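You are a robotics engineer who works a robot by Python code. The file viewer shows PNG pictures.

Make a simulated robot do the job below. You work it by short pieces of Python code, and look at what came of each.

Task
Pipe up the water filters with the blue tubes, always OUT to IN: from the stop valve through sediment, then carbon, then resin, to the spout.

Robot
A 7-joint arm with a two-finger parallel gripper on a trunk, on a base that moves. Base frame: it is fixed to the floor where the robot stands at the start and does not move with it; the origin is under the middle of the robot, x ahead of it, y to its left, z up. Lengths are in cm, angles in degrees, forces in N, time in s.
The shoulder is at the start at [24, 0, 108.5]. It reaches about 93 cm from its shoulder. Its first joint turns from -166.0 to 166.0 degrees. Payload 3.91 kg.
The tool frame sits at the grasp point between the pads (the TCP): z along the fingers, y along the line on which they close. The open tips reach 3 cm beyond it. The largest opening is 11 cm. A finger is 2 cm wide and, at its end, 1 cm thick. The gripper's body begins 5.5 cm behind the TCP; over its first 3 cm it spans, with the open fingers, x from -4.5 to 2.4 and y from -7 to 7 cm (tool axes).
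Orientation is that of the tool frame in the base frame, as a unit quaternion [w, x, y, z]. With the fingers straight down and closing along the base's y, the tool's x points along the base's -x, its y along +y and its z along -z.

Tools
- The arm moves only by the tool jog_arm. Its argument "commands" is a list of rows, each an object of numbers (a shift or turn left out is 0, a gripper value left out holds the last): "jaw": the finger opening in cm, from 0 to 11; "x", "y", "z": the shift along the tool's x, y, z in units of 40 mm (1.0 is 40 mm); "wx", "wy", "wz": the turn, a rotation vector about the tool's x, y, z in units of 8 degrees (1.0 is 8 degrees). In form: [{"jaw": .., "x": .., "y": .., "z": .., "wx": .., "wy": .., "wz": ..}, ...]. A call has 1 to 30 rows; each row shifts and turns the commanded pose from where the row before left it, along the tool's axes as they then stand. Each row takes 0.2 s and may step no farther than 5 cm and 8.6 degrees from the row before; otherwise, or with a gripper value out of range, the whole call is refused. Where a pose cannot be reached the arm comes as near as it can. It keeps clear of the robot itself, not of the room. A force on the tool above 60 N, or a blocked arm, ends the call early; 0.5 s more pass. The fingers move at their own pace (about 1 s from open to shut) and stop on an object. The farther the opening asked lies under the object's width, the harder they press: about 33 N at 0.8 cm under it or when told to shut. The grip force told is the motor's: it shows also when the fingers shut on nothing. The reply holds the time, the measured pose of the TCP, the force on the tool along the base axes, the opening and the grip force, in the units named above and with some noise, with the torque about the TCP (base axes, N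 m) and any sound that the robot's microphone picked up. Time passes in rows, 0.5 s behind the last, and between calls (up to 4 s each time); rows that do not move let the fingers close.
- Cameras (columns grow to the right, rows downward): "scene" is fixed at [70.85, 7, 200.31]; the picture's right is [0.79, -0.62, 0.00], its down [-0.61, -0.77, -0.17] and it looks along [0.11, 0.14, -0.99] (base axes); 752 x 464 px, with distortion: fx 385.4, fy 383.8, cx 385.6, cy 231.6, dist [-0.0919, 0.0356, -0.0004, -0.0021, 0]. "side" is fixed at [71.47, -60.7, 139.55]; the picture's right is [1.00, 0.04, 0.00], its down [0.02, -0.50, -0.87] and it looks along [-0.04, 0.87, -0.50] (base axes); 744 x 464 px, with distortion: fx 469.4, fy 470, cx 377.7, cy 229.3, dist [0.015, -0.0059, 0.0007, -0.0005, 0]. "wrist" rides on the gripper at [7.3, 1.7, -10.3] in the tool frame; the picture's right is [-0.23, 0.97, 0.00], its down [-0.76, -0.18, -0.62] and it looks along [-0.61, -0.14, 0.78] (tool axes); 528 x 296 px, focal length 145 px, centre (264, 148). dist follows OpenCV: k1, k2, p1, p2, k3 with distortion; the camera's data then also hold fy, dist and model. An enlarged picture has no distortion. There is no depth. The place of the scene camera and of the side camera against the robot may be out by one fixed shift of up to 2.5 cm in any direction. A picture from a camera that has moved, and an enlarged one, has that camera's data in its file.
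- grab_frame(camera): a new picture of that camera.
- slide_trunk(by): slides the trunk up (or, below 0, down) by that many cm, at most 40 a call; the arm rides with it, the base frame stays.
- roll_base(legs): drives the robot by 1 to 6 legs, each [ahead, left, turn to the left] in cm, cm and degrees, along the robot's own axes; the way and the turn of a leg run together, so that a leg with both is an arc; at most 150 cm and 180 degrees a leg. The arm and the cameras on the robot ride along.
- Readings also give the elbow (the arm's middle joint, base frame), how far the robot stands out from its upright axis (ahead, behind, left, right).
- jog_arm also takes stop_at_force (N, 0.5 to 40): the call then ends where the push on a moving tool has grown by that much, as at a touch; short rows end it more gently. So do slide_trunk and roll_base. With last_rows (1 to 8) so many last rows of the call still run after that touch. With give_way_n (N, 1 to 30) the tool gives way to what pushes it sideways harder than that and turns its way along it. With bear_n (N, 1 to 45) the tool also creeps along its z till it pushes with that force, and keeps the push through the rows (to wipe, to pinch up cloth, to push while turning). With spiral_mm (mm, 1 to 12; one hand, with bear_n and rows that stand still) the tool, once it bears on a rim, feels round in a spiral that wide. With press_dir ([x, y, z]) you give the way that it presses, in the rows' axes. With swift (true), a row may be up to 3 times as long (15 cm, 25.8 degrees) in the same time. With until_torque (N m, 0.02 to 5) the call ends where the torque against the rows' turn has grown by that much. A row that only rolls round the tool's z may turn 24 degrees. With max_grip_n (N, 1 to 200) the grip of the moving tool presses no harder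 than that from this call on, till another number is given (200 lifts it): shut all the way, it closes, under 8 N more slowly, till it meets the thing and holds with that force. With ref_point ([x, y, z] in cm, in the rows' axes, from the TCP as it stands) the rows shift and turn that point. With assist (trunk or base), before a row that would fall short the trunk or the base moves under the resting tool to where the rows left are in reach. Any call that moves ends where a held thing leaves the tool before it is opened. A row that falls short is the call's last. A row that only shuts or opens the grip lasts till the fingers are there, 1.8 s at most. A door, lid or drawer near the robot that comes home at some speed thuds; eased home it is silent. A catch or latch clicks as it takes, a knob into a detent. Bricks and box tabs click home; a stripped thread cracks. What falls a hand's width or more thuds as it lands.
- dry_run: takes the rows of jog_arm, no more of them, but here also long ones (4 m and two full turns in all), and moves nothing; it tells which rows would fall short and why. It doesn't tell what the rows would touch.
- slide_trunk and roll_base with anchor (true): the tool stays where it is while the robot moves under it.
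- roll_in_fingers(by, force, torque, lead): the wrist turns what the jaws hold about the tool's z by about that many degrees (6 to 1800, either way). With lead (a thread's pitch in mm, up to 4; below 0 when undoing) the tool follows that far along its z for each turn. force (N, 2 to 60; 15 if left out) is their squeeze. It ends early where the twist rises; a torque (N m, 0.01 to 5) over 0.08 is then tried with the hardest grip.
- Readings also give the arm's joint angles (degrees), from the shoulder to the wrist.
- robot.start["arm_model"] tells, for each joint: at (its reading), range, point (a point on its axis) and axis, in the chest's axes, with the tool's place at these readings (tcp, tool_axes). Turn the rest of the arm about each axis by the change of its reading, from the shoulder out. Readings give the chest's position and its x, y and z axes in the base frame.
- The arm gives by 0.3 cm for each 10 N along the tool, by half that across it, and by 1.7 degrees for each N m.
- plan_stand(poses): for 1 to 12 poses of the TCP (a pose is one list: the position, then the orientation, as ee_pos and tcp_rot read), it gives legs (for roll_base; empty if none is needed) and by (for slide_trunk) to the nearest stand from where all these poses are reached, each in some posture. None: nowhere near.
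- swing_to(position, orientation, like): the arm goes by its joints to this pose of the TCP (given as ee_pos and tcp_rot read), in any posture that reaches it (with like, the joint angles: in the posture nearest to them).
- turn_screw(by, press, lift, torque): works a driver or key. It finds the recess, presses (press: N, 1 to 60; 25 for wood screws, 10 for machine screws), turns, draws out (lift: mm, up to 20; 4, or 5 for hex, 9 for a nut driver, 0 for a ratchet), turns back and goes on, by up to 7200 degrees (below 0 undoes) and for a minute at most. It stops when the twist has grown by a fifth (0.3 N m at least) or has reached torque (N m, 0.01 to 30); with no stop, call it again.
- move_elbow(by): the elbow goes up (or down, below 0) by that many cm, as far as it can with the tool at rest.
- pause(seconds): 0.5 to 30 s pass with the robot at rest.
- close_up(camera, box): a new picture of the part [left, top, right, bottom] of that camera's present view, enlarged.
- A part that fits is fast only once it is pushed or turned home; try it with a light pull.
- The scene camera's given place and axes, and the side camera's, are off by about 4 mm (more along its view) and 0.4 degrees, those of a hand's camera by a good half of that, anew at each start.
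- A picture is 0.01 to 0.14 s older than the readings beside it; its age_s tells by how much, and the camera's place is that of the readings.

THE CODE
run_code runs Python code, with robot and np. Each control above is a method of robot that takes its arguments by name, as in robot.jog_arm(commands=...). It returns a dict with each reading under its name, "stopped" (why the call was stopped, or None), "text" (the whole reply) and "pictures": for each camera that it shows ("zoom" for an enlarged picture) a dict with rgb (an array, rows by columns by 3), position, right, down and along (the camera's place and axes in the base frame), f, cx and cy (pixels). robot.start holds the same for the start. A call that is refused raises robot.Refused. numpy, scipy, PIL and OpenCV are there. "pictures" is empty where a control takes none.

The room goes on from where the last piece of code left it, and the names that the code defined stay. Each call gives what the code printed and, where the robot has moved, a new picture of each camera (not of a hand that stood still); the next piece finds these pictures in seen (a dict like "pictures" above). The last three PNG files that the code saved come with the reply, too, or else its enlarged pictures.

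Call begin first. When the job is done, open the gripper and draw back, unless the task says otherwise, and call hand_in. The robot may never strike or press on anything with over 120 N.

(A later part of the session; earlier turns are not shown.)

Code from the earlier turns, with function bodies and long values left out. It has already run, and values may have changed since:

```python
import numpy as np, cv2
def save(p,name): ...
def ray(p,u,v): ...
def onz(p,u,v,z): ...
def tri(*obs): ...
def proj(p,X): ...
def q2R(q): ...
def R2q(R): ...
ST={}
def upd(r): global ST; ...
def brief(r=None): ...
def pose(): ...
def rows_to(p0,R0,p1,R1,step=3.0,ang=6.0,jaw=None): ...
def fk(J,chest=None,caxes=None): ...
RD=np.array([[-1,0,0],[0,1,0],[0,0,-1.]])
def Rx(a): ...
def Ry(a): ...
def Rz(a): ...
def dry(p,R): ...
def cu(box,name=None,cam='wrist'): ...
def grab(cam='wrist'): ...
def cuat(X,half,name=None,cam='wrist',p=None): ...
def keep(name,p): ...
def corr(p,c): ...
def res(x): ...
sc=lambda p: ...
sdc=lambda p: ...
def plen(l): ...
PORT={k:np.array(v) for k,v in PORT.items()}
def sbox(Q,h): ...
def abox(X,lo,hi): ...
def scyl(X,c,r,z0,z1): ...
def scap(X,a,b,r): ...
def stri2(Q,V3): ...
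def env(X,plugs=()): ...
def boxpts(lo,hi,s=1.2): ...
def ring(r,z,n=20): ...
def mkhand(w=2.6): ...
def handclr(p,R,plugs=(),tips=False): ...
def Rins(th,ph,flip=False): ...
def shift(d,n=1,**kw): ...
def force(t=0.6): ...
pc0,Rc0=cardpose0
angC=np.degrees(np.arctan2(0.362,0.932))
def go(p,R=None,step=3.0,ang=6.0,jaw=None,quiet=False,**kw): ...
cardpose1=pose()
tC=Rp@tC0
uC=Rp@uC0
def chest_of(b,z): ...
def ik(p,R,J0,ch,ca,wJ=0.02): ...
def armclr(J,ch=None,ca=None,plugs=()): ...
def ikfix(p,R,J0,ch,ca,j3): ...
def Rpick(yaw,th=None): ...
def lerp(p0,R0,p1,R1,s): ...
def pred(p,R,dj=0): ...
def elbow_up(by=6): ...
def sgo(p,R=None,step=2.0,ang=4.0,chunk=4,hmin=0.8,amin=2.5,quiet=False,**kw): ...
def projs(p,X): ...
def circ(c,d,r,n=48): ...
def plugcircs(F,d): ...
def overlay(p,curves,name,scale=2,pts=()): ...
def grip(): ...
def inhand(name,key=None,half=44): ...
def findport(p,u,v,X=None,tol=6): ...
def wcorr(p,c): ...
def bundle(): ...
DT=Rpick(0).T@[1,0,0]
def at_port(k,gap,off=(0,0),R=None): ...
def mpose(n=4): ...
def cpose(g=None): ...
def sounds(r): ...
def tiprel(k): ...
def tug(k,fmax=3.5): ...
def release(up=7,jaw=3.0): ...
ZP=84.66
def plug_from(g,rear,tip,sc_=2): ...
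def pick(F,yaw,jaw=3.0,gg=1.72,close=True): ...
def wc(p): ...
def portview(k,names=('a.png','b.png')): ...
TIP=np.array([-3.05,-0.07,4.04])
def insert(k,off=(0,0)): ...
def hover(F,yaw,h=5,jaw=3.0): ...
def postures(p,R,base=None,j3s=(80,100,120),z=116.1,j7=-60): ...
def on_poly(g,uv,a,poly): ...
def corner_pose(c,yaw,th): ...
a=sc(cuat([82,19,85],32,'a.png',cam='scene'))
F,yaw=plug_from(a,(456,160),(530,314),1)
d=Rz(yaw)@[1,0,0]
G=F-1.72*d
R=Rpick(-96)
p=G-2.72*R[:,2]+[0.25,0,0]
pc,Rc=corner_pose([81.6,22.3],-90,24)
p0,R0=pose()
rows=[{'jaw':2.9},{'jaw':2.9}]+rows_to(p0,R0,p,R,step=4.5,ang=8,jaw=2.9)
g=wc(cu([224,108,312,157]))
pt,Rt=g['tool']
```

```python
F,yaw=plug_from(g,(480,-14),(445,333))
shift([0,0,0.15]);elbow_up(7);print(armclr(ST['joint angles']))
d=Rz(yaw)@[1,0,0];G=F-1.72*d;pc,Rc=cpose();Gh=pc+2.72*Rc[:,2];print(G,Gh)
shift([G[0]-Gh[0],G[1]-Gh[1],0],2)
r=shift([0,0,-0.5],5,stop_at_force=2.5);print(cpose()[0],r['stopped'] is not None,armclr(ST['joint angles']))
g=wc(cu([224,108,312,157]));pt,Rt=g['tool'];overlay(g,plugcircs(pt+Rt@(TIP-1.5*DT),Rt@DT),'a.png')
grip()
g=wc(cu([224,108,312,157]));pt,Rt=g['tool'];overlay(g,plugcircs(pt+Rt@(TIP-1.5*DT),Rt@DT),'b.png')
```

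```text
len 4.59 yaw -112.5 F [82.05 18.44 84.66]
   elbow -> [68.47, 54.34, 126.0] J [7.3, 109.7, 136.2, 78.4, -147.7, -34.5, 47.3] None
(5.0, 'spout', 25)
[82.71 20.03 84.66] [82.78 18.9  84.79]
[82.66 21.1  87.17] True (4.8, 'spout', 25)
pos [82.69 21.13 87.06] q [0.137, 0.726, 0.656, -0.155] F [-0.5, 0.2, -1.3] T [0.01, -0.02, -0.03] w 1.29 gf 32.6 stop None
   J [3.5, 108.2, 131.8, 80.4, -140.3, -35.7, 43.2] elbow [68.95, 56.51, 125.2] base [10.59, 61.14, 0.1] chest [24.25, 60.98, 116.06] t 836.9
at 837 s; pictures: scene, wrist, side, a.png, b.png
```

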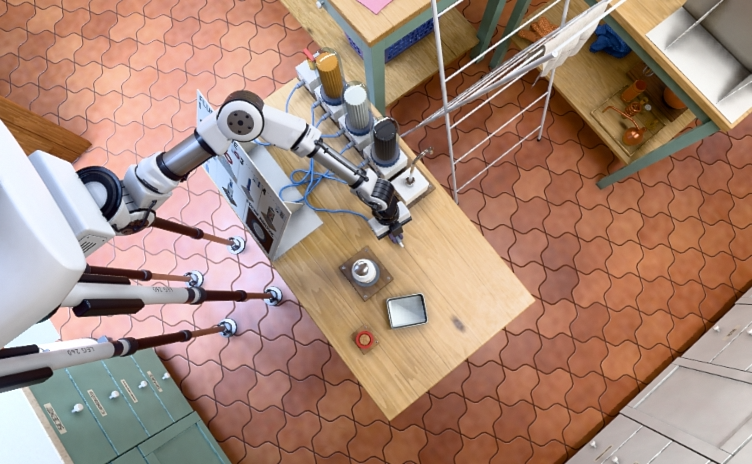

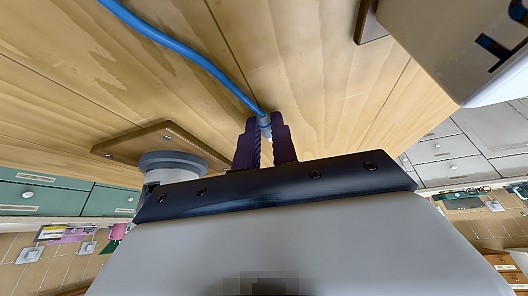

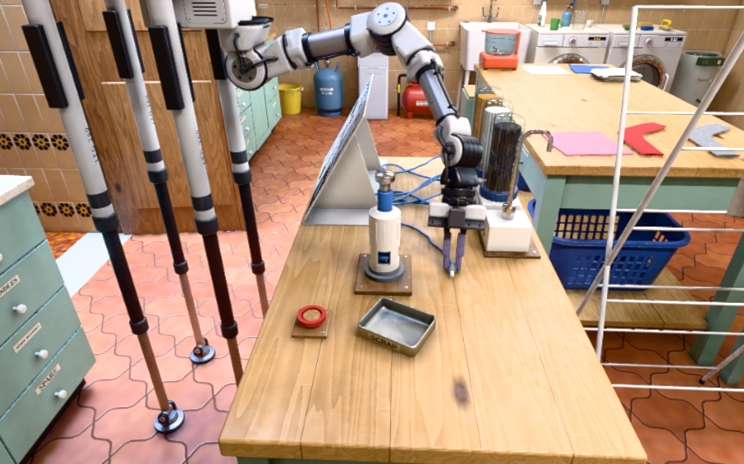

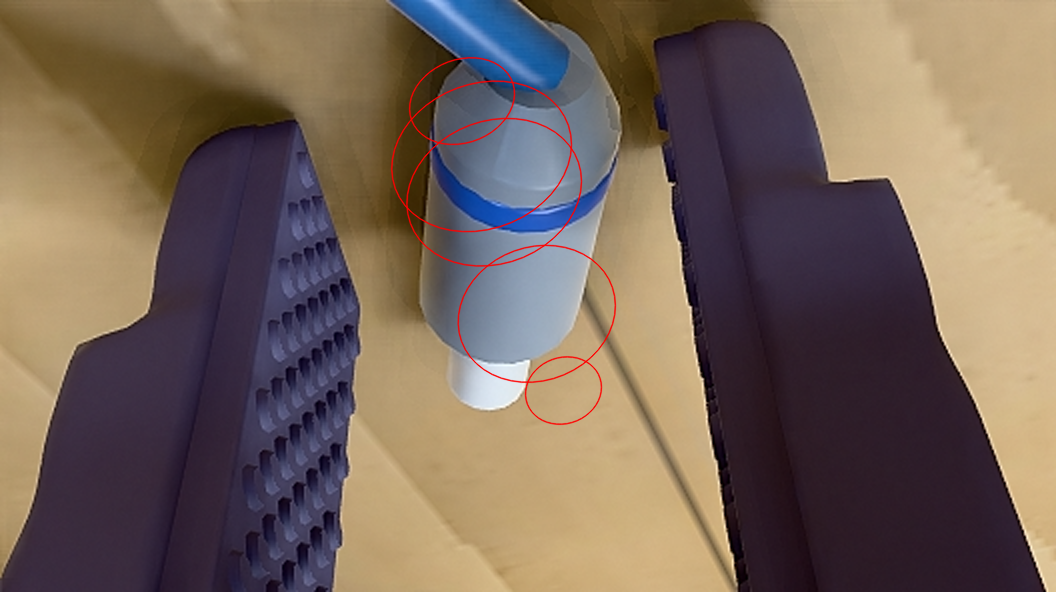

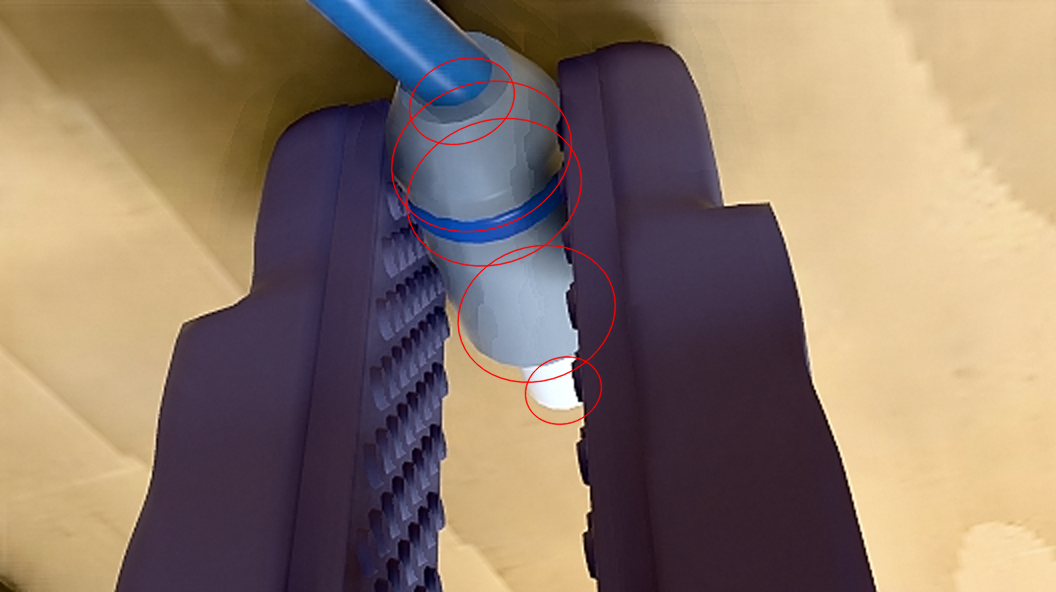

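```python
p,R=pose();ok=sgo(p+[-1.5,1,6],R,step=1.0,quiet=True)
if ok:
    r=upd(robot.roll_base(legs=[[0,-10,0]],anchor=True));print(armclr(ST['joint angles']))
    ok=sgo([82,27,95],Rpick(-45),step=1.5,quiet=True)
if ok: ok=sgo([83.5,30,93],Rpick(0),step=1.5,quiet=True)
if ok: ok=sgo(*at_port('spIN',1.3),step=1.0)
portview('spIN')
```

```text
(6.6, 'spout', 25)
   elbow -> [65.06, 61.29, 132.24] J [-23.4, 118.9, 116.7, 113.6, -84.1, -42.2, -64.0] None
   elbow -> [66.1, 59.13, 131.05] J [-19.3, 117.3, 118.6, 111.7, -79.7, -54.5, -96.1] None
pos [84.55 30.07 90.01] q [0.208, 0.0, 0.978, 0.001] F [0.1, -0.1, 0.4] T [0.0, 0.03, 0.0] w 1.27 gf 32.6 stop None
   J [-21.0, 108.1, 115.6, 108.8, -73.1, -59.6, -94.5] elbow [67.55, 60.97, 125.7] base [10.54, 50.97, 0.4] chest [24.26, 51.27, 116.08] t 854.0
   clr (5.9, 'card', 22) (6.96, 'blocks', 'box')
tip rel port [-1.27  0.03  0.04] dir [ 1. -0. -0.] side px: tip [468.47 237.99] front [385.44 236.04] rear [211.39 231.94] port [539.06 242.57] px/cm 55.0
at 854 s; pictures: scene, wrist, side, a.png, b.png
```

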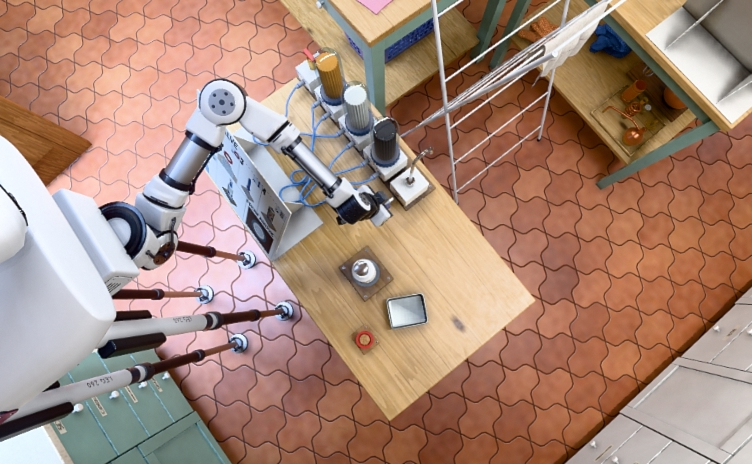

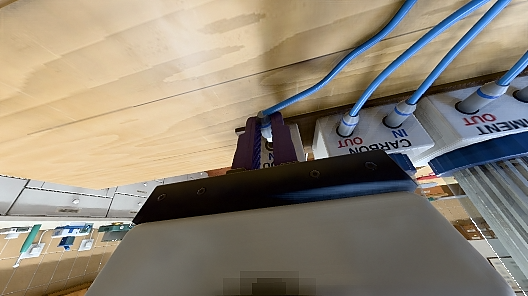

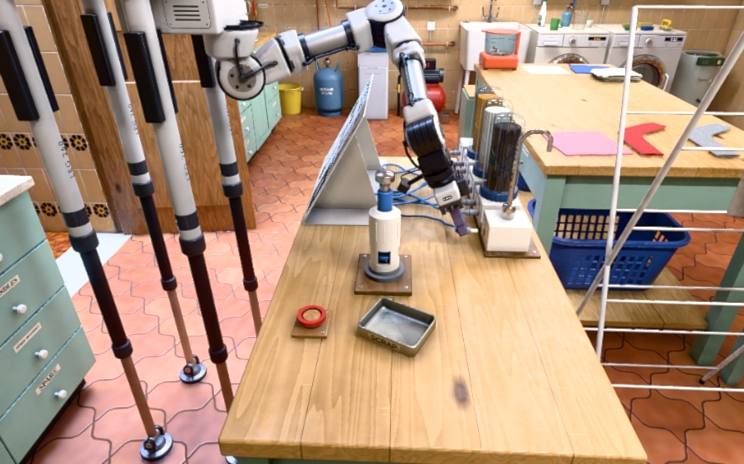

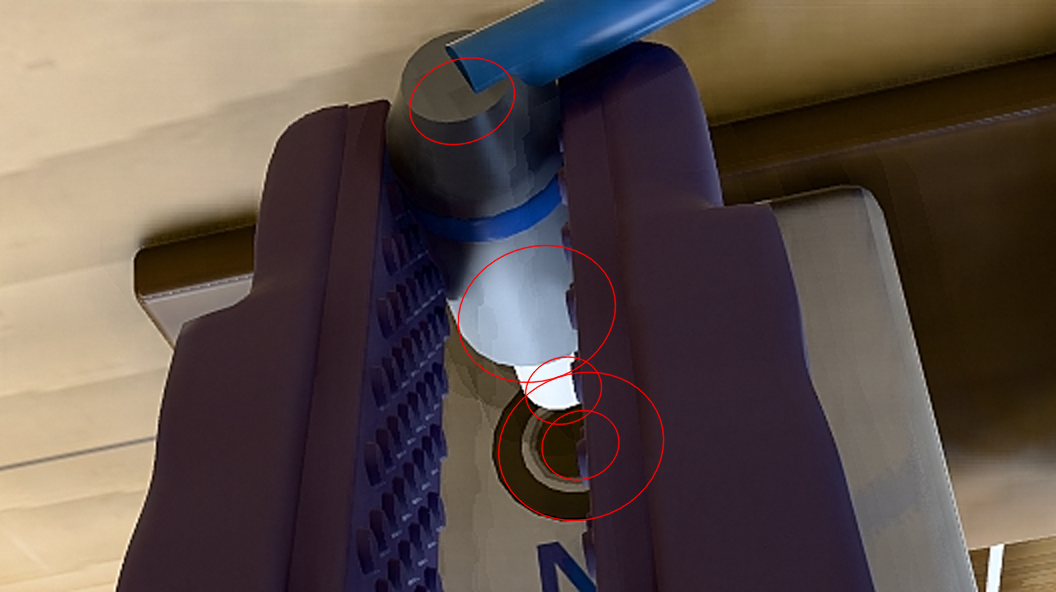

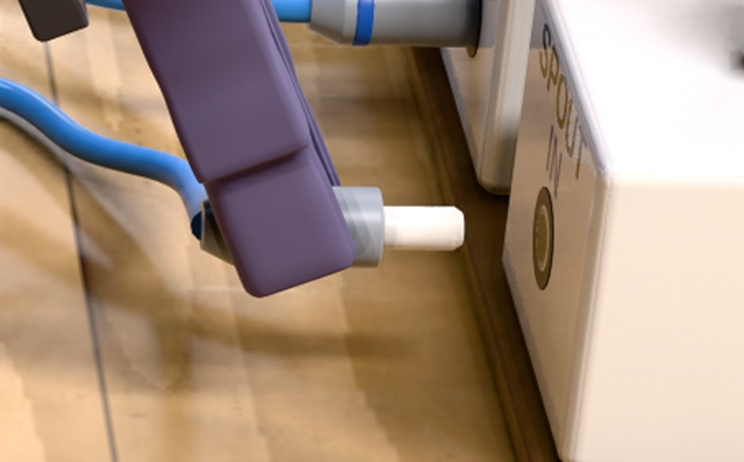

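```python
ok=insert('spIN',(0.0,-0.05));print(ok)
if ok and tug('spIN'):
    release(10,jaw=2.8)
    sgo([83,24,116],Rpick(10))
cuat(PORT['spIN']+[-2,4,0],45,'c.png',cam='side')
a=sc(cu([190,60,430,280],'a.png',cam='scene'));b=sdc(cu([330,130,510,250],'b.png',cam='side'))
```

```text
pre [-0.43 -0.17 -0.09]
   0 [-0.05  0.16 -0.21] [-0.3  0.   0. ] 1.27 []
   1 [ 0.16 -0.01 -0.09] [0.8 0.2 0.3] 1.27 []
   2 [ 0.35 -0.05 -0.06] [ 0.5  0.2 -0.5] 1.27 []
   3 [ 0.53 -0.04 -0.  ] [ 1.  -1.8 -0.5] 1.27 []
   4 [ 0.6  -0.19  0.01] [-2.7 -2.2  0.9] 1.27 []
   5 [ 0.79 -0.04 -0.07] [-4.4 -2.2  0.6] 1.27 []
   6 [ 1.19 -0.12 -0.03] [-2.5 -1.   1.6] 1.27 []
   7 [1.07 0.03 0.  ] [-3.4 -2.6  0.3] 1.27 []
   8 [ 1.22 -0.01 -0.02] [-6.1 -1.7  1.1] 1.27 []
   9 [ 1.4  -0.08  0.02] [-8.9 -1.6  1. ] 1.27 []
   10 [ 1.56 -0.08 -0.03] [-9.5 -0.7  2. ] 1.27 []
   11 [ 1.84 -0.04  0.03] [-8.9 -0.6  0.9] 1.27 ['heard: snap']
   12 [ 1.87 -0.05  0.03] [-10.   -0.5   0.1] 1.27 []
   13 [ 1.81  0.1  -0.01] [-14.7  -0.8   1.7] 1.27 []
True
  tug [ 1.83 -0.02  0.11] [-7.8 -2.1  2.4] []
  tug [ 1.83 -0.02  0.1 ] [-7.4  0.2  1.8] []
  tug [ 1.83 -0.01  0.11] [-4.9 -1.1  1.5] []
  tug [ 1.8  -0.08 -0.1 ] [-2.8 -1.3  2. ] []
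  tug [ 1.7  -0.12  0.06] [ 1.2 -1.9  1.7] []
  tug [ 1.7  -0.12  0.05] [ 1.6 -2.6  1.6] []
  tug [ 1.87 -0.11  0.02] [ 5.7 -3.3  0.3] []
  neutral [ 1.86 -0.12  0.02] [1.6, -3.0, -0.5] held True
pos [86.16 29.98 99.63] q [0.208, -0.002, 0.978, -0.002] F [-0.5, 0.7, 0.7] T [-0.03, 0.05, -0.01] w 2.8 gf 0.1 stop None
   J [-26.1, 108.4, 100.3, 107.0, -80.2, -71.1, -84.5] elbow [66.41, 63.34, 126.6] base [10.54, 50.97, 0.4] chest [24.22, 51.19, 115.89] t 870.4
   clr (7.9, 'card', 10) (5.79, 'spout', 'box')
pos [ 82.98  23.99 116.  ] q [0.207, -0.083, 0.975, 0.015] F [-0.3, -0.3, 0.5] T [-0.02, -0.03, 0.01] w 2.8 gf 0.0 stop None
   J [-16.8, 111.5, 80.7, 96.8, -88.5, -96.3, -89.9] elbow [67.05, 57.66, 129.49] base [10.54, 50.97, 0.4] chest [24.38, 51.24, 115.86] t 873.9
   clr (10.0, 'card', 9) (13.91, 'flush', 'cam')
at 874 s; pictures: scene, wrist, side, c.png, a.png, b.png
```

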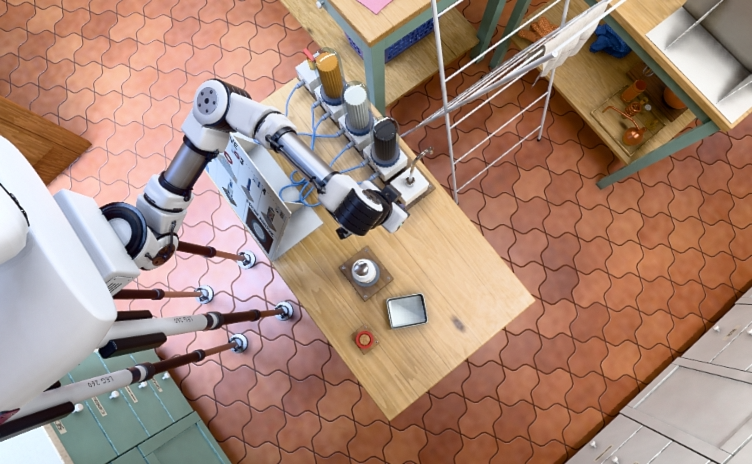

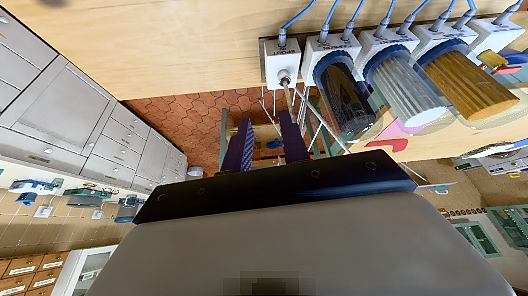

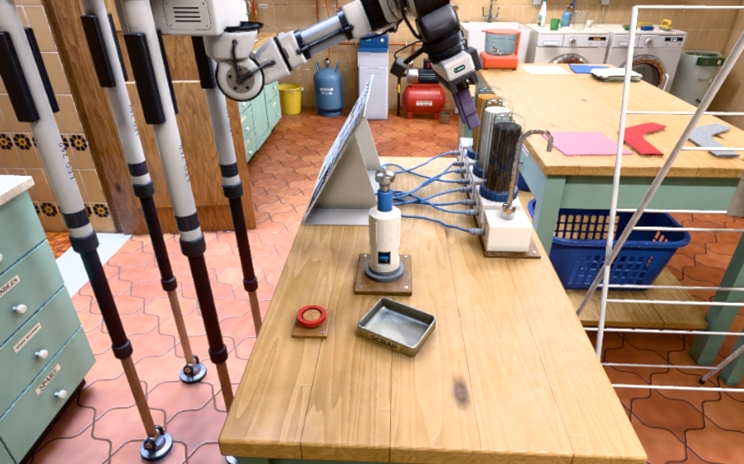

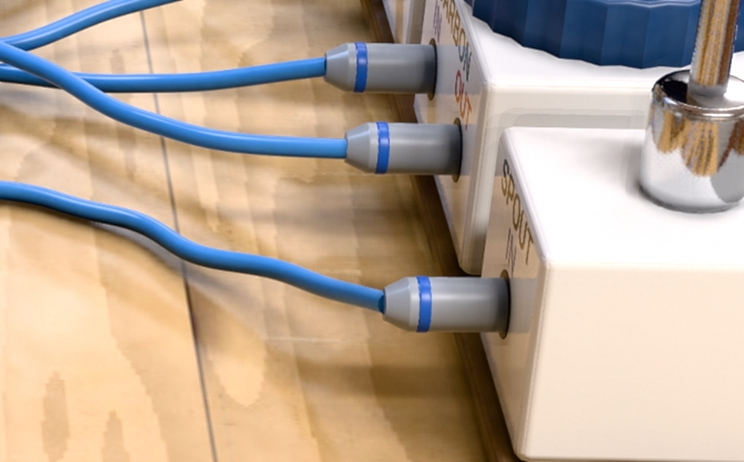

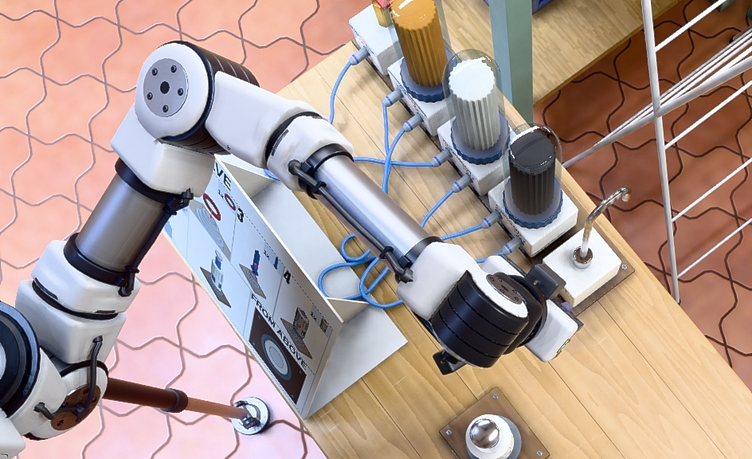

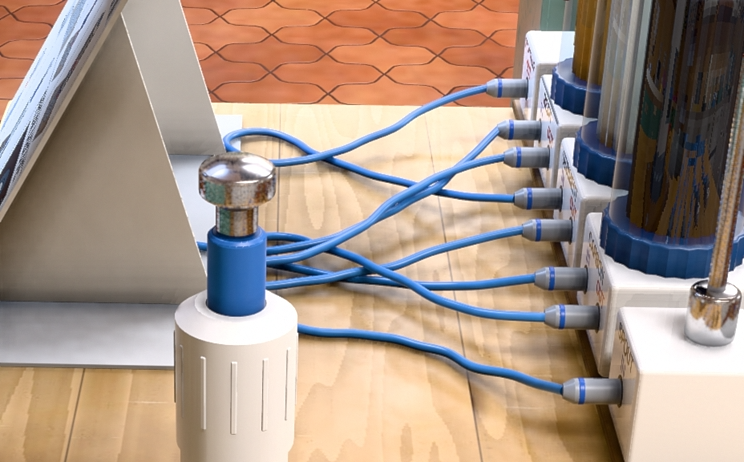

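```python
pP,RP=cardpose1;print(pP,pc0)
def post2(p,R,base,j3s=(105,120,135)):
    ch,ca=chest_of(base,116.1)
    for j3 in j3s:
        J,e=ikfix(p,R,[-30,115,j3,80,-120,-105,-90],ch,ca,j3)
        if e<0.3: print('  ',base,np.round(J),fk(J,ch,ca)[2][3])
for base in([8,55,0],[2,55,0],[8,70,0],[2,42,0]):
    for nm_,(p,R) in(('above',(pP-6*RP[:,2],RP)),('park',(pP,RP)),('home',(pc0,Rc0))):
        print(nm_);post2(p,R,base)
```

```text
[ 63.21  58.85 109.94] [ 75.89  57.56 109.9 ]
above
park
home
   [8, 55, 0] [ -52.  122.  105.   92. -146.  -95. -141.] [ 53.63  77.33 134.41]
above
park
home
   [2, 55, 0] [ -44.  115.  105.   76. -141. -102. -140.] [ 52.09  75.22 130.63]
   [2, 55, 0] [ -39.  124.  120.   76. -152.  -97. -131.] [ 51.79  71.93 134.77]
above
park
home
   [8, 70, 0] [ -36.  122.  105.   91. -150.  -88. -155.] [ 59.14  85.37 134.18]
above
park
home
   [2, 42, 0] [ -51.  112.  105.   68. -134. -110. -126.] [ 49.52  66.12 129.  ]
   [2, 42, 0] [ -48.  121.  120.   68. -145. -104. -119.] [ 49.62  63.42 132.96]
at 874 s; pictures: none, as the robot has not moved
```

```python
for base in([2,55,0],[2,42,0],[2,68,0]):
    for nm_,(p,R) in(('above',(pP-5*RP[:,2],RP)),('park',(pP,RP)),('home',(pc0,Rc0))):
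        print(nm_);post2(p,R,base,(70,80,90,100))
```

```text
above
   [2, 55, 0] [ -57.  117.   90.   98. -137. -109. -133.] [ 46.34  79.8  132.63]
park
   [2, 55, 0] [ -59.  100.   80.  106. -127. -115. -146.] [ 47.16  83.46 122.72]
   [2, 55, 0] [ -60.  113.   90.  106. -134. -105. -137.] [ 45.55  81.88 130.16]
home
   [2, 55, 0] [ -45.  104.   90.   76. -129. -110. -148.] [ 53.01  77.24 124.82]
   [2, 55, 0] [ -44.  112.  100.   76. -137. -105. -143.] [ 52.35  76.07 128.82]
above
   [2, 42, 0] [ -66.  124.  100.   92. -135. -109. -111.] [ 41.22  68.21 135.72]
park
   [2, 42, 0] [ -71.  110.   90.  100. -125. -113. -121.] [ 40.04  72.84 128.59]
   [2, 42, 0] [ -70.  121.  100.  100. -132. -104. -113.] [ 39.64  70.   134.38]
home
   [2, 42, 0] [ -52.  109.  100.   68. -130. -112. -129.] [ 49.6   66.82 127.43]
above
   [2, 68, 0] [ -40.  105.   80.   96. -134. -112. -156.] [ 54.58  87.58 126.07]
   [2, 68, 0] [ -41.  117.   90.   96. -141. -104. -147.] [ 52.43  86.5  132.21]
park
   [2, 68, 0] [ -42.   99.   80.  104. -130. -109. -160.] [ 54.41  89.27 122.42]
   [2, 68, 0] [ -43.  112.   90.  104. -138. -100. -151.] [ 52.45  88.36 129.74]
   [2, 68, 0] [ -42.  124.  100.  104. -146.  -92. -141.] [ 50.56  85.69 135.72]
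home
   [2, 68, 0] [ -32.   96.   80.   76. -123. -111. -165.] [ 58.04  83.89 120.53]
   [2, 68, 0] [ -33.  104.   90.   76. -131. -105. -160.] [ 57.19  83.81 124.8 ]
   [2, 68, 0] [ -32.  112.  100.   76. -140.  -99. -154.] [ 56.3   82.82 128.8 ]
at 874 s; pictures: none, as the robot has not moved
```

```python
r=upd(robot.roll_base(legs=[[-8,7,-0.4]]));brief()
ok=sgo([76,45,119],Rpick(55,10),jaw=4.0)
if ok: ok=sgo([72,57,118],Rpick(90,0),step=1.2,ang=3)
if ok:
    dry(pP-5.5*RP[:,2],RP)
```

```text
pos [ 74.84  30.29 116.04] q [0.207, -0.078, 0.975, 0.013] F [0.4, -0.3, -0.2] T [-0.02, -0.06, 0.0] w 2.8 gf 0.0 stop None
   J [-16.8, 111.5, 80.8, 96.8, -88.5, -96.2, -89.9] elbow [59.38, 64.17, 129.72] base [2.19, 57.85, -0.0] chest [16.29, 58.12, 115.92] t 875.4
pos [ 75.94  44.88 119.11] q [0.078, -0.457, 0.885, 0.04] F [0.4, -0.6, 0.5] T [-0.01, 0.0, 0.02] w 3.99 gf 0.0 stop None
   J [-31.3, 111.4, 75.4, 91.4, -103.2, -107.8, -117.9] elbow [56.5, 72.08, 129.77] base [2.15, 57.88, -0.0] chest [16.35, 58.15, 115.97] t 879.6
   clr (13.3, 'card', 11) (14.69, 'card', 'body')
pos [ 72.19  57.06 118.07] q [0.002, 0.708, -0.707, -0.003] F [0.7, 1.1, -0.2] T [-0.05, 0.04, -0.03] w 3.99 gf 0.1 stop None
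   J [-53.4, 108.5, 70.7, 101.0, -112.8, -104.5, -144.1] elbow [49.21, 83.07, 128.34] base [2.15, 57.88, -0.0] chest [16.39, 58.08, 115.72] t 884.3
   clr (15.0, 'card', 14) (13.33, 'card', 'body')
every row is in reach
at 884 s; pictures: scene, wrist, side
```

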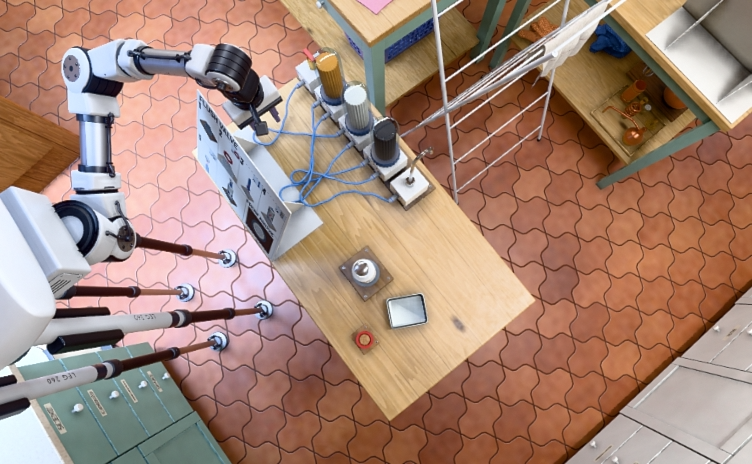

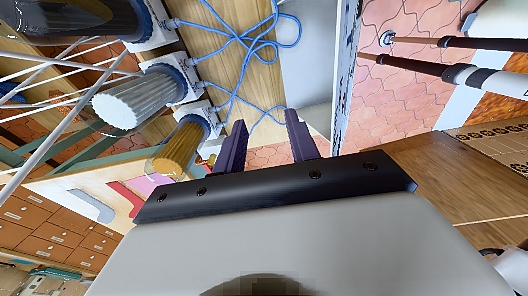

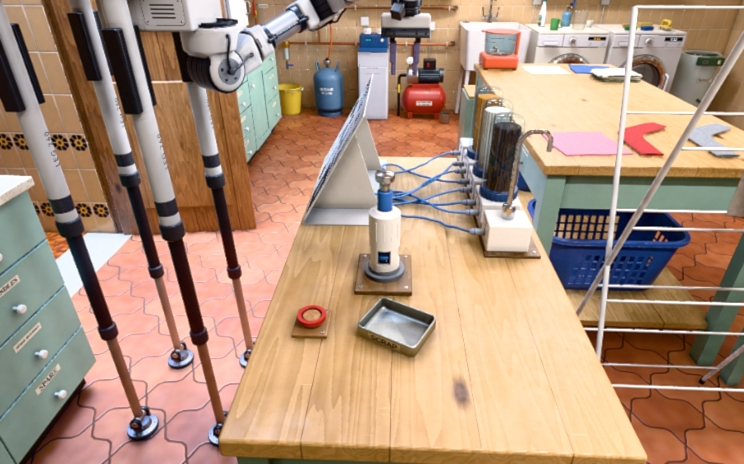

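```python
r=go(pP-5.5*RP[:,2],RP,step=0.8,ang=2,stop_at_force=5)
g=wc(cuat(pP+0.5*uC,90));overlay(g,[np.array([pP+0.5*uC-6*tC,pP+0.5*uC+6*tC])],'a.png',scale=1)
cu([215,90,415,240],'b.png',cam='scene')
```

```text
pos [ 65.8   58.84 114.68] q [-0.184, -0.683, 0.683, 0.182] F [0.3, -0.5, -0.3] T [-0.01, 0.0, 0.06] w 3.99 gf 0.0 stop None
   J [-53.5, 109.9, 82.4, 98.3, -134.6, -113.6, -143.0] elbow [49.38, 82.94, 128.62] base [2.15, 57.88, -0.0] chest [16.44, 57.92, 115.74] t 887.9
at 888 s; pictures: scene, wrist, side, a.png, b.png
```

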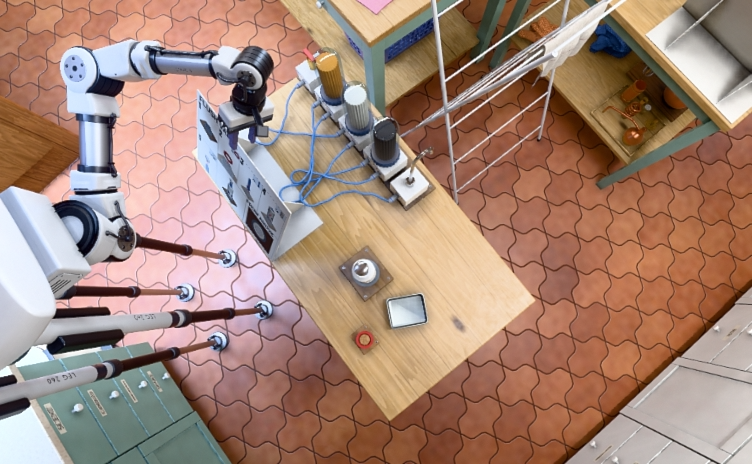

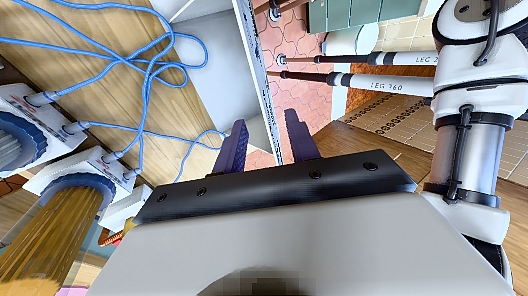

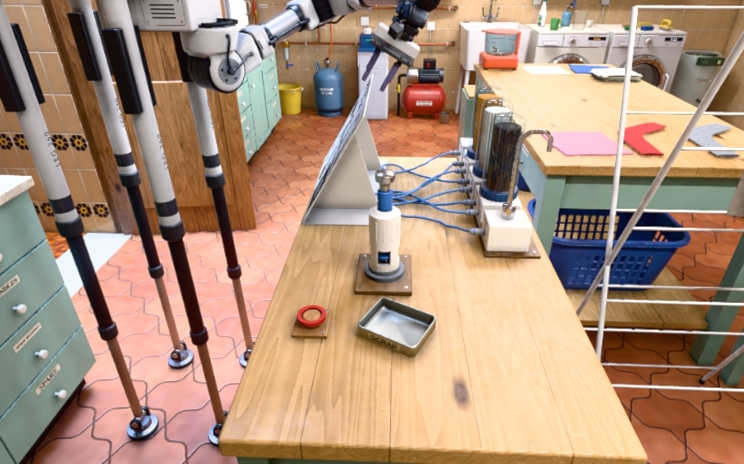

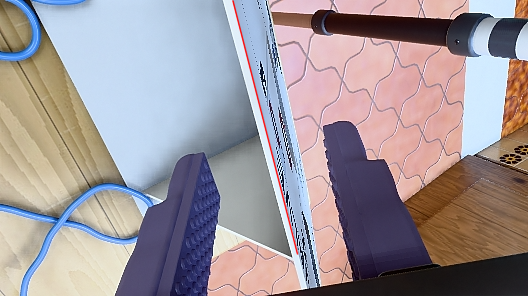

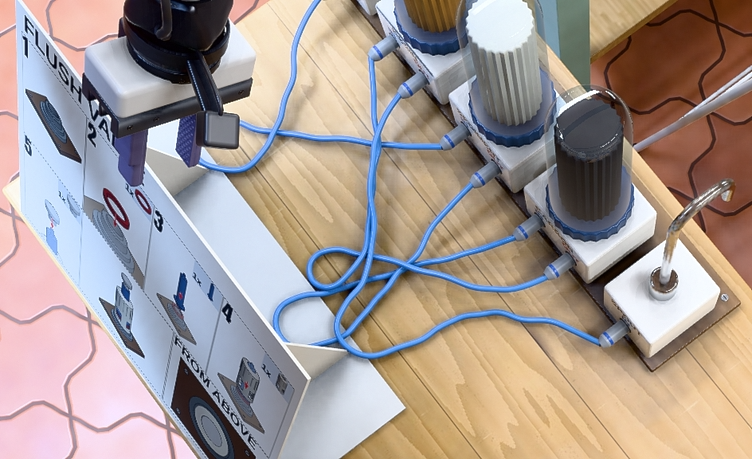

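```python
r=go(pP+[0,0,0.05],RP,step=1.0,stop_at_force=5)
assert r['ok']
upd(robot.jog_arm(commands=[{'jaw':1.2}]));upd(robot.jog_arm(commands=[{'jaw':0.0}]));print(force(1.0),ST['wrist_torque'],ST['grip_width'])
def favg(n=3): return np.mean([force(0.6) for i in range(n)],0)
for i in range(4):
    f=favg(2);print(ST['ee_pos'],f,ST['wrist_torque'])
    if f[2]<-1.6: break
    shift([0,0,0.1])
zc=max(pose()[0][2],110.0);print(zc)
def cardto(x,y,rot,**kw):
    r=go([x,y,zc],Rz(rot)@RP,step=0.4,ang=0.8,stop_at_force=6,quiet=True);print('at',ST['ee_pos'],'F',favg(),'T',ST['wrist_torque'],'J',ST['joint angles']);return r['ok']
ok=cardto(64,54.5,3)
if ok: ok=cardto(68.5,54,11)
cu([215,90,415,260],'a.png',cam='scene');cu([320,120,510,250],'b.png',cam='side')
```

```text
pos [ 63.36  58.75 109.93] q [0.185, 0.686, -0.681, -0.18] F [0.4, -0.3, -0.2] T [0.0, -0.04, 0.0] w 3.99 gf 0.1 stop None
   J [-56.8, 107.0, 85.0, 106.7, -131.9, -107.7, -145.1] elbow [48.19, 84.68, 126.71] base [2.15, 57.88, -0.0] chest [16.46, 58.17, 116.01] t 890.4
[-1.3  0.1  1. ] [0.0, 0.1, -0.03] 0.28
[63.33, 58.75, 109.95] [-0.45 -0.25  0.55] [0.02, 0.07, -0.05]
[63.38, 58.83, 109.88] [-1.2 -0.8 -3.1] [-0.04, 0.01, -0.02]
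110.0
at [63.96, 54.36, 110.06] F [-0.23  0.63 -3.  ] T [0.04, -0.05, 0.04] J [-51.4, 107.6, 85.5, 105.3, -134.0, -104.8, -151.5]
at [68.54, 54.12, 110.2] F [-0.87 -0.83 -3.5 ] T [-0.14, 0.01, -0.01] J [-47.8, 107.2, 88.1, 95.7, -133.9, -104.3, -153.3]
at 905 s; pictures: scene, wrist, side, a.png, b.png
```

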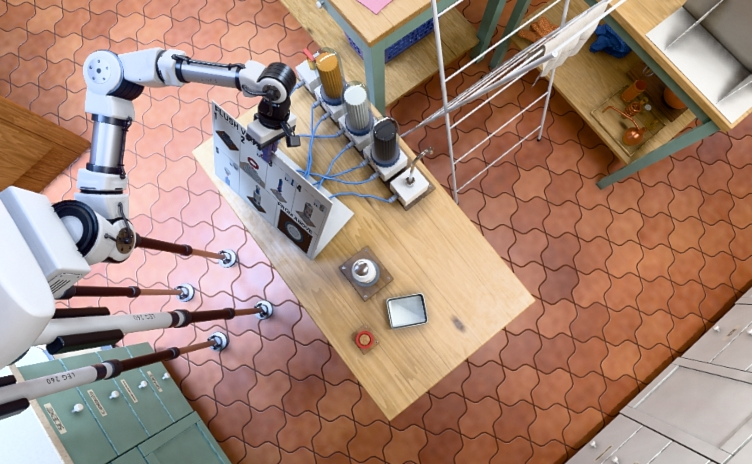

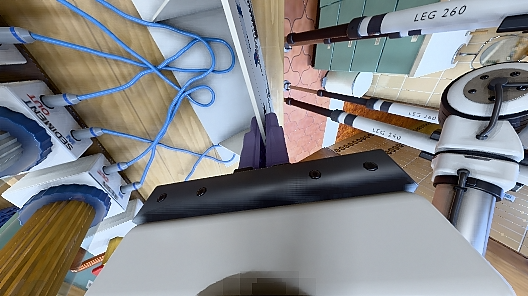

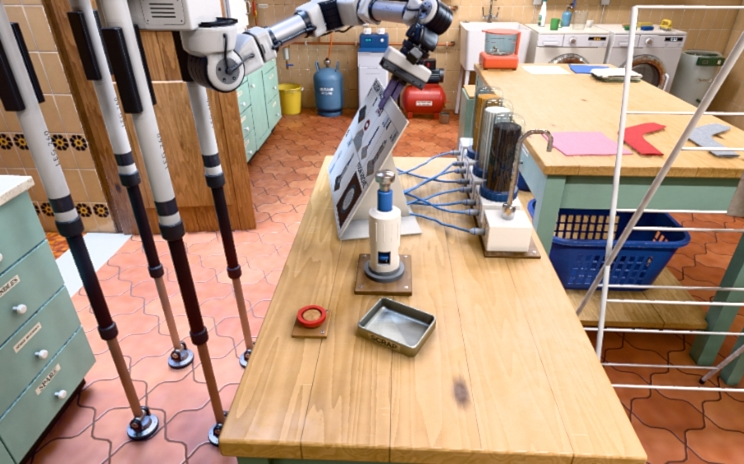

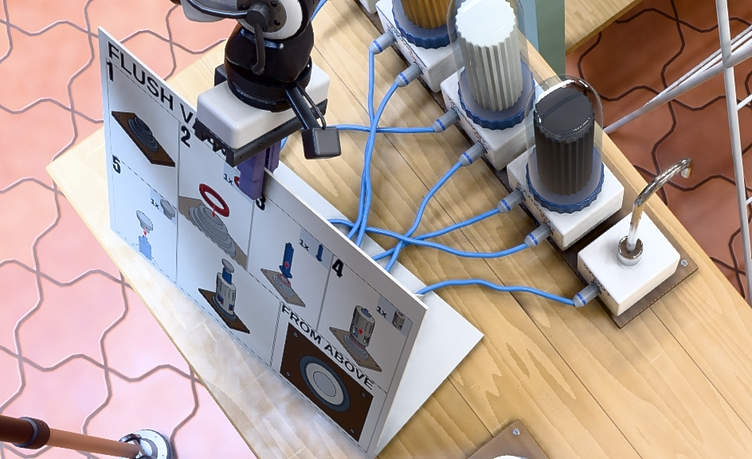

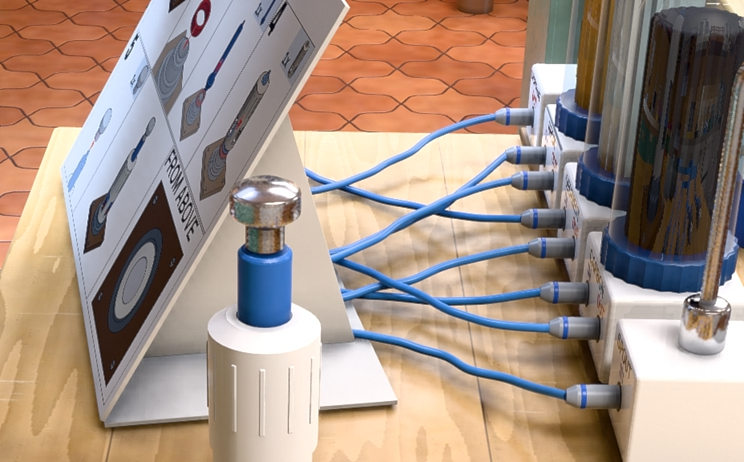

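```python
ok=cardto(71.5,55.5,17)
cu([320,120,510,250],'a.png',cam='side')
if ok: ok=cardto(74.3,57.2,angC)
cu([360,150,510,245],'b.png',cam='side');cu([110,0,310,180],'c.png')
```

```text
at [71.63, 55.55, 110.13] F [-0.57 -0.83 -3.53] T [-0.12, 0.01, -0.07] J [-46.8, 106.5, 89.3, 89.2, -133.2, -104.8, -154.1]
at [74.18, 57.09, 109.9] F [-1.83 -2.9  -1.17] T [-0.25, 0.19, -0.18] J [-45.7, 106.3, 90.9, 83.0, -132.8, -105.7, -153.0]
at 913 s; pictures: scene, wrist, side, a.png, b.png, c.png
```

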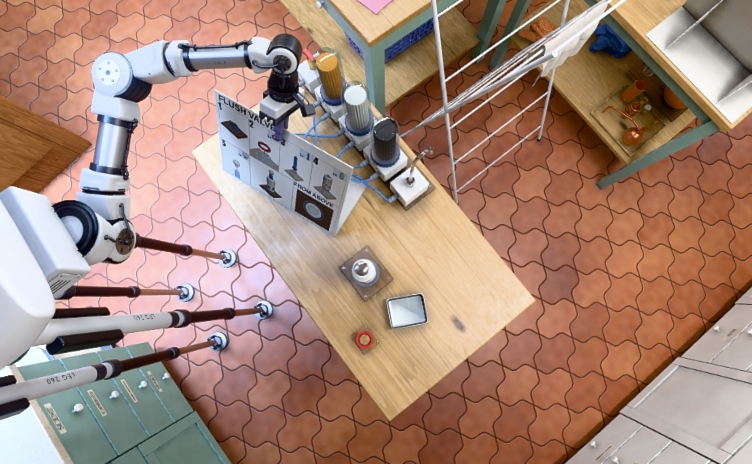

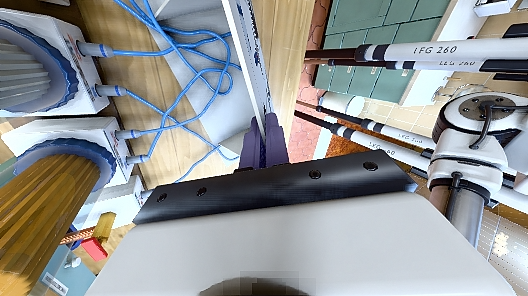

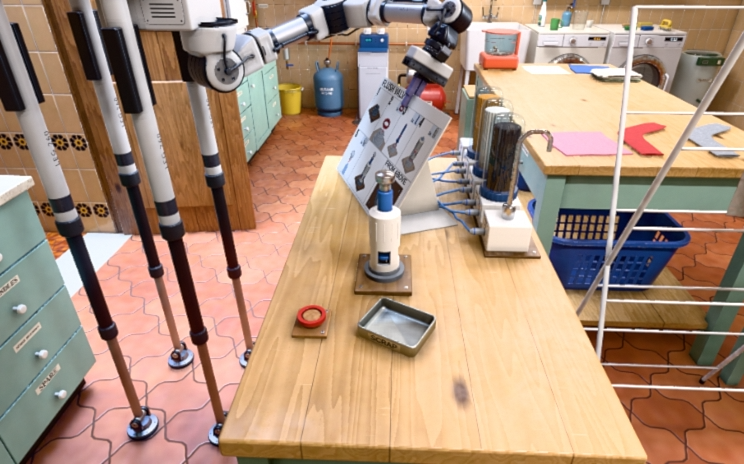

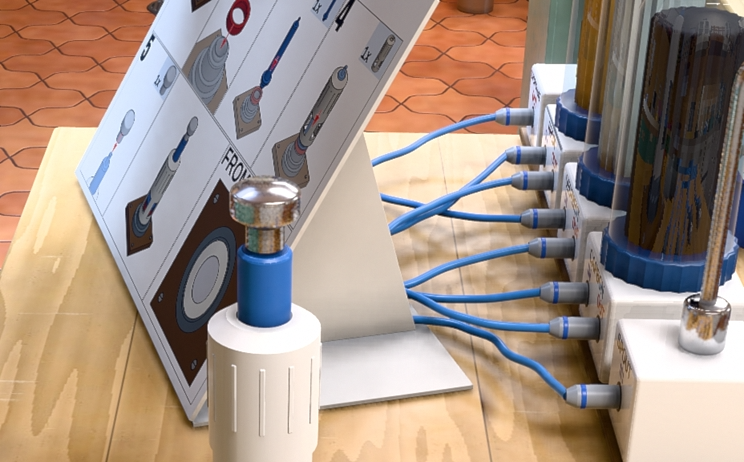

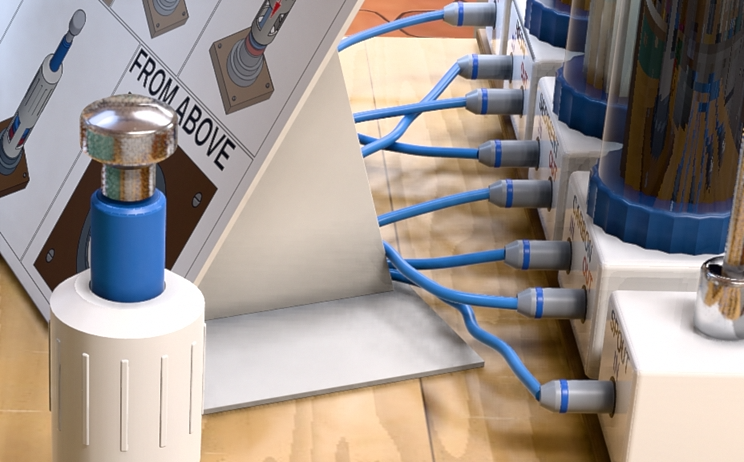

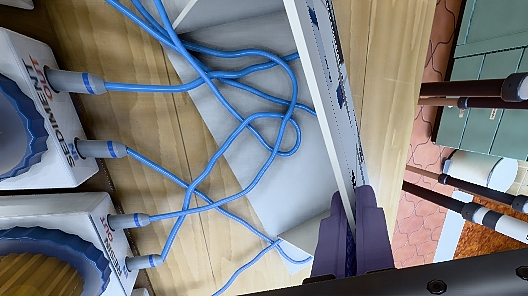

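```python
shift([0,0,-0.05]);print(favg(),ST['wrist_torque'])
upd(robot.jog_arm(commands=[{'jaw':1.5}]));print(favg(),ST['wrist_torque'])
upd(robot.jog_arm(commands=[{'jaw':4.0}]));robot.pause(seconds=3);print(favg(),ST['wrist_torque'])
cu([360,150,510,245],'b.png',cam='side');cu([110,0,310,180],'c.png')
```

```text
[-2.03 -2.47  1.5 ] [-0.24, 0.22, -0.17]
[-0.07 -0.    0.2 ] [0.01, -0.01, 0.03]
[ 0.53  0.1  -0.3 ] [0.02, 0.0, 0.02]
at 925 s; pictures: scene, wrist, side, b.png, c.png
```

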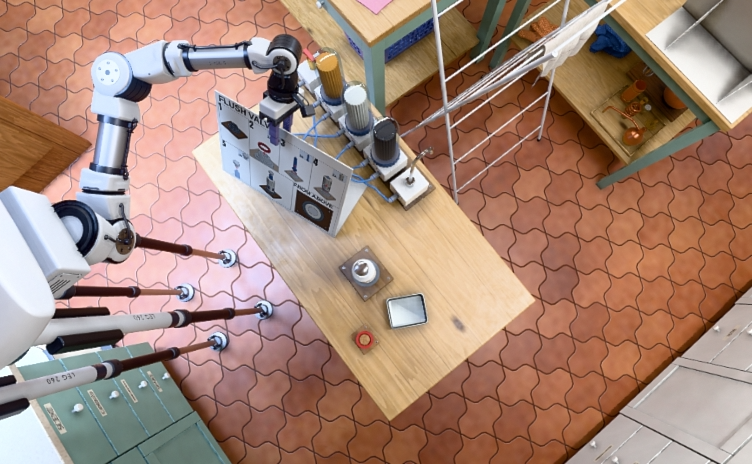

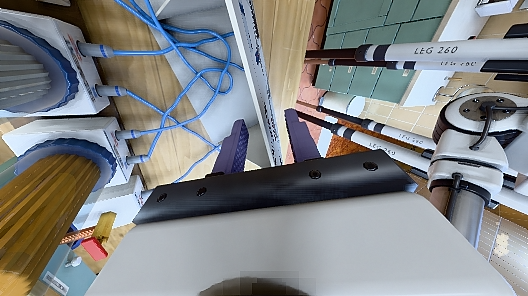

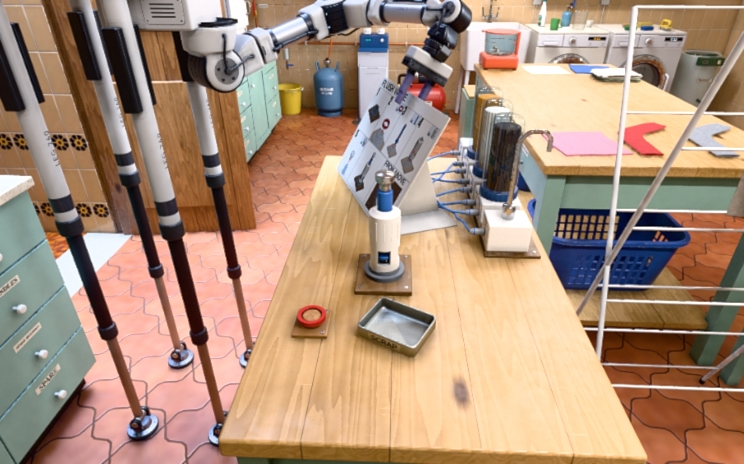

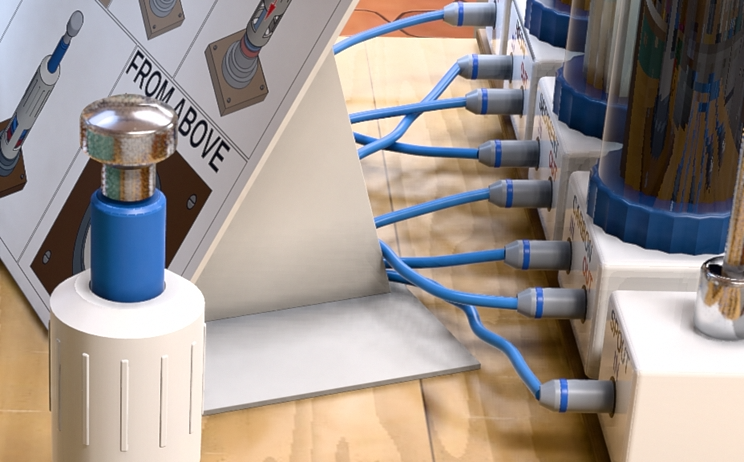

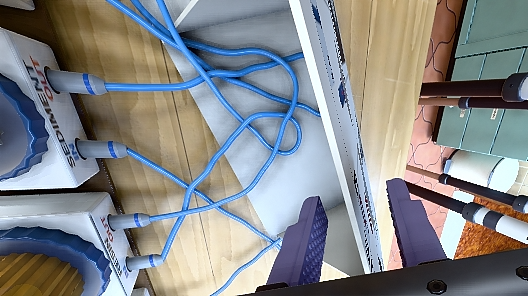

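```python
p,R=pose()
print(p,R)
try:
    print(dry(p-6.5*R[:,2],R))
except Exception as e:
    print('dry',e)
r=go(p-6.5*R[:,2],R,step=0.8,stop_at_force=5)
print(r['ok'], r['text'])
```

```text
[ 74.12  57.07 109.91] [[ 0.36 -0.81 -0.46]
 [-0.93 -0.31 -0.18]
 [ 0.    0.5  -0.87]]
every row is in reach
None
pos [ 77.27  58.37 115.42] q [0.214, 0.798, -0.545, -0.144] F [-0.1, 0.0, -0.4] T [0.03, 0.0, -0.02] w 3.96 gf 0.1 stop None
   J [-41.0, 108.8, 89.0, 70.4, -133.2, -114.0, -149.4] elbow [54.55, 77.69, 127.62] base [2.15, 57.88, -0.0] chest [16.47, 58.16, 116.01] t 927.6
True clock: 927.6
ee_pos: [77.27, 58.37, 115.42]
tcp_rot: [0.214, 0.798, -0.545, -0.144]
ft_force: [-0.1, 0.0, -0.4]
wrist_torque: [0.03, 0.0, -0.02]
grip_width: 3.96
grip_force: 0.1
joint angles: [-41.0, 108.8, 89.0, 70.4, -133.2, -114.0, -149.4]
elbow: [54.55, 77.69, 127.62]
joints allow a turn about the tool's z of: [320.0, -30.0]
trunk travel left (down, up): [-67.4, 0.8]
robot x, y, heading: [2.15, 57.88, -0.0]
stands out: [90.5, 34.0, 34.0, 34.0]
chest position: [16.47, 58.16, 116.01]
chest axes: [[1.0, -0.0052, -0.0001], [0.0052, 1.0, 0.0], [0.0001, 0.0, 1.0]]
at 928 s; pictures: scene, wrist, side
```

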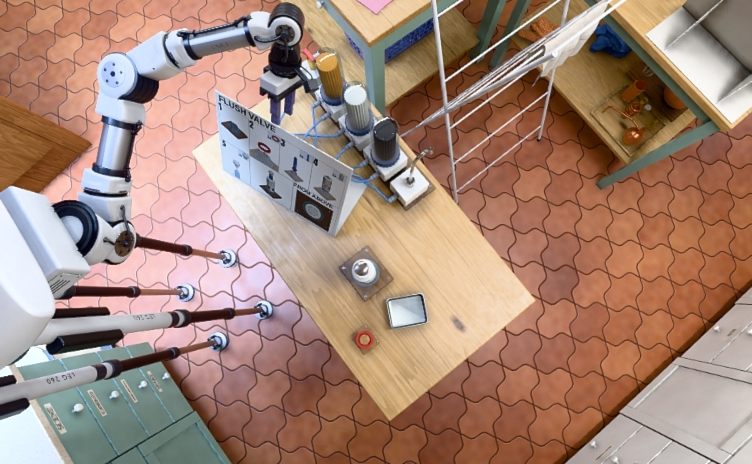

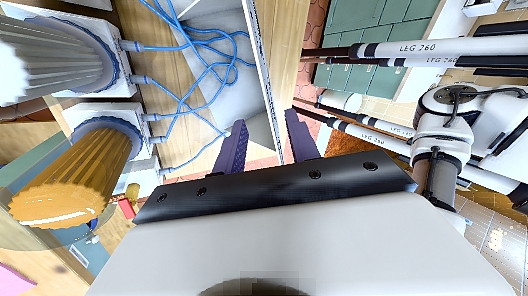

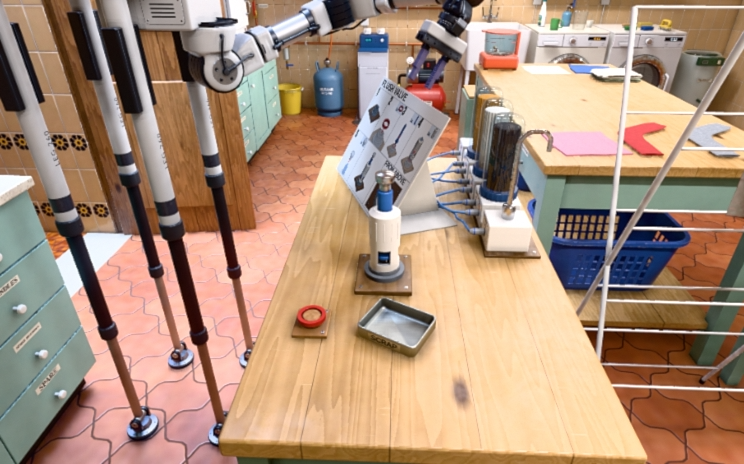

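```python
p,R=pose()
try:
    print(dry(np.array([75,55,122.]),Rz(90)@RD))
except Exception as e:
    print('dry',e)
print(np.round(Rz(90)@RD,2))
```

```text
every row is in reach
None
[[-0. -1.  0.]
 [-1.  0.  0.]
 [ 0.  0. -1.]]
at 928 s; pictures: scene, wrist, side
```

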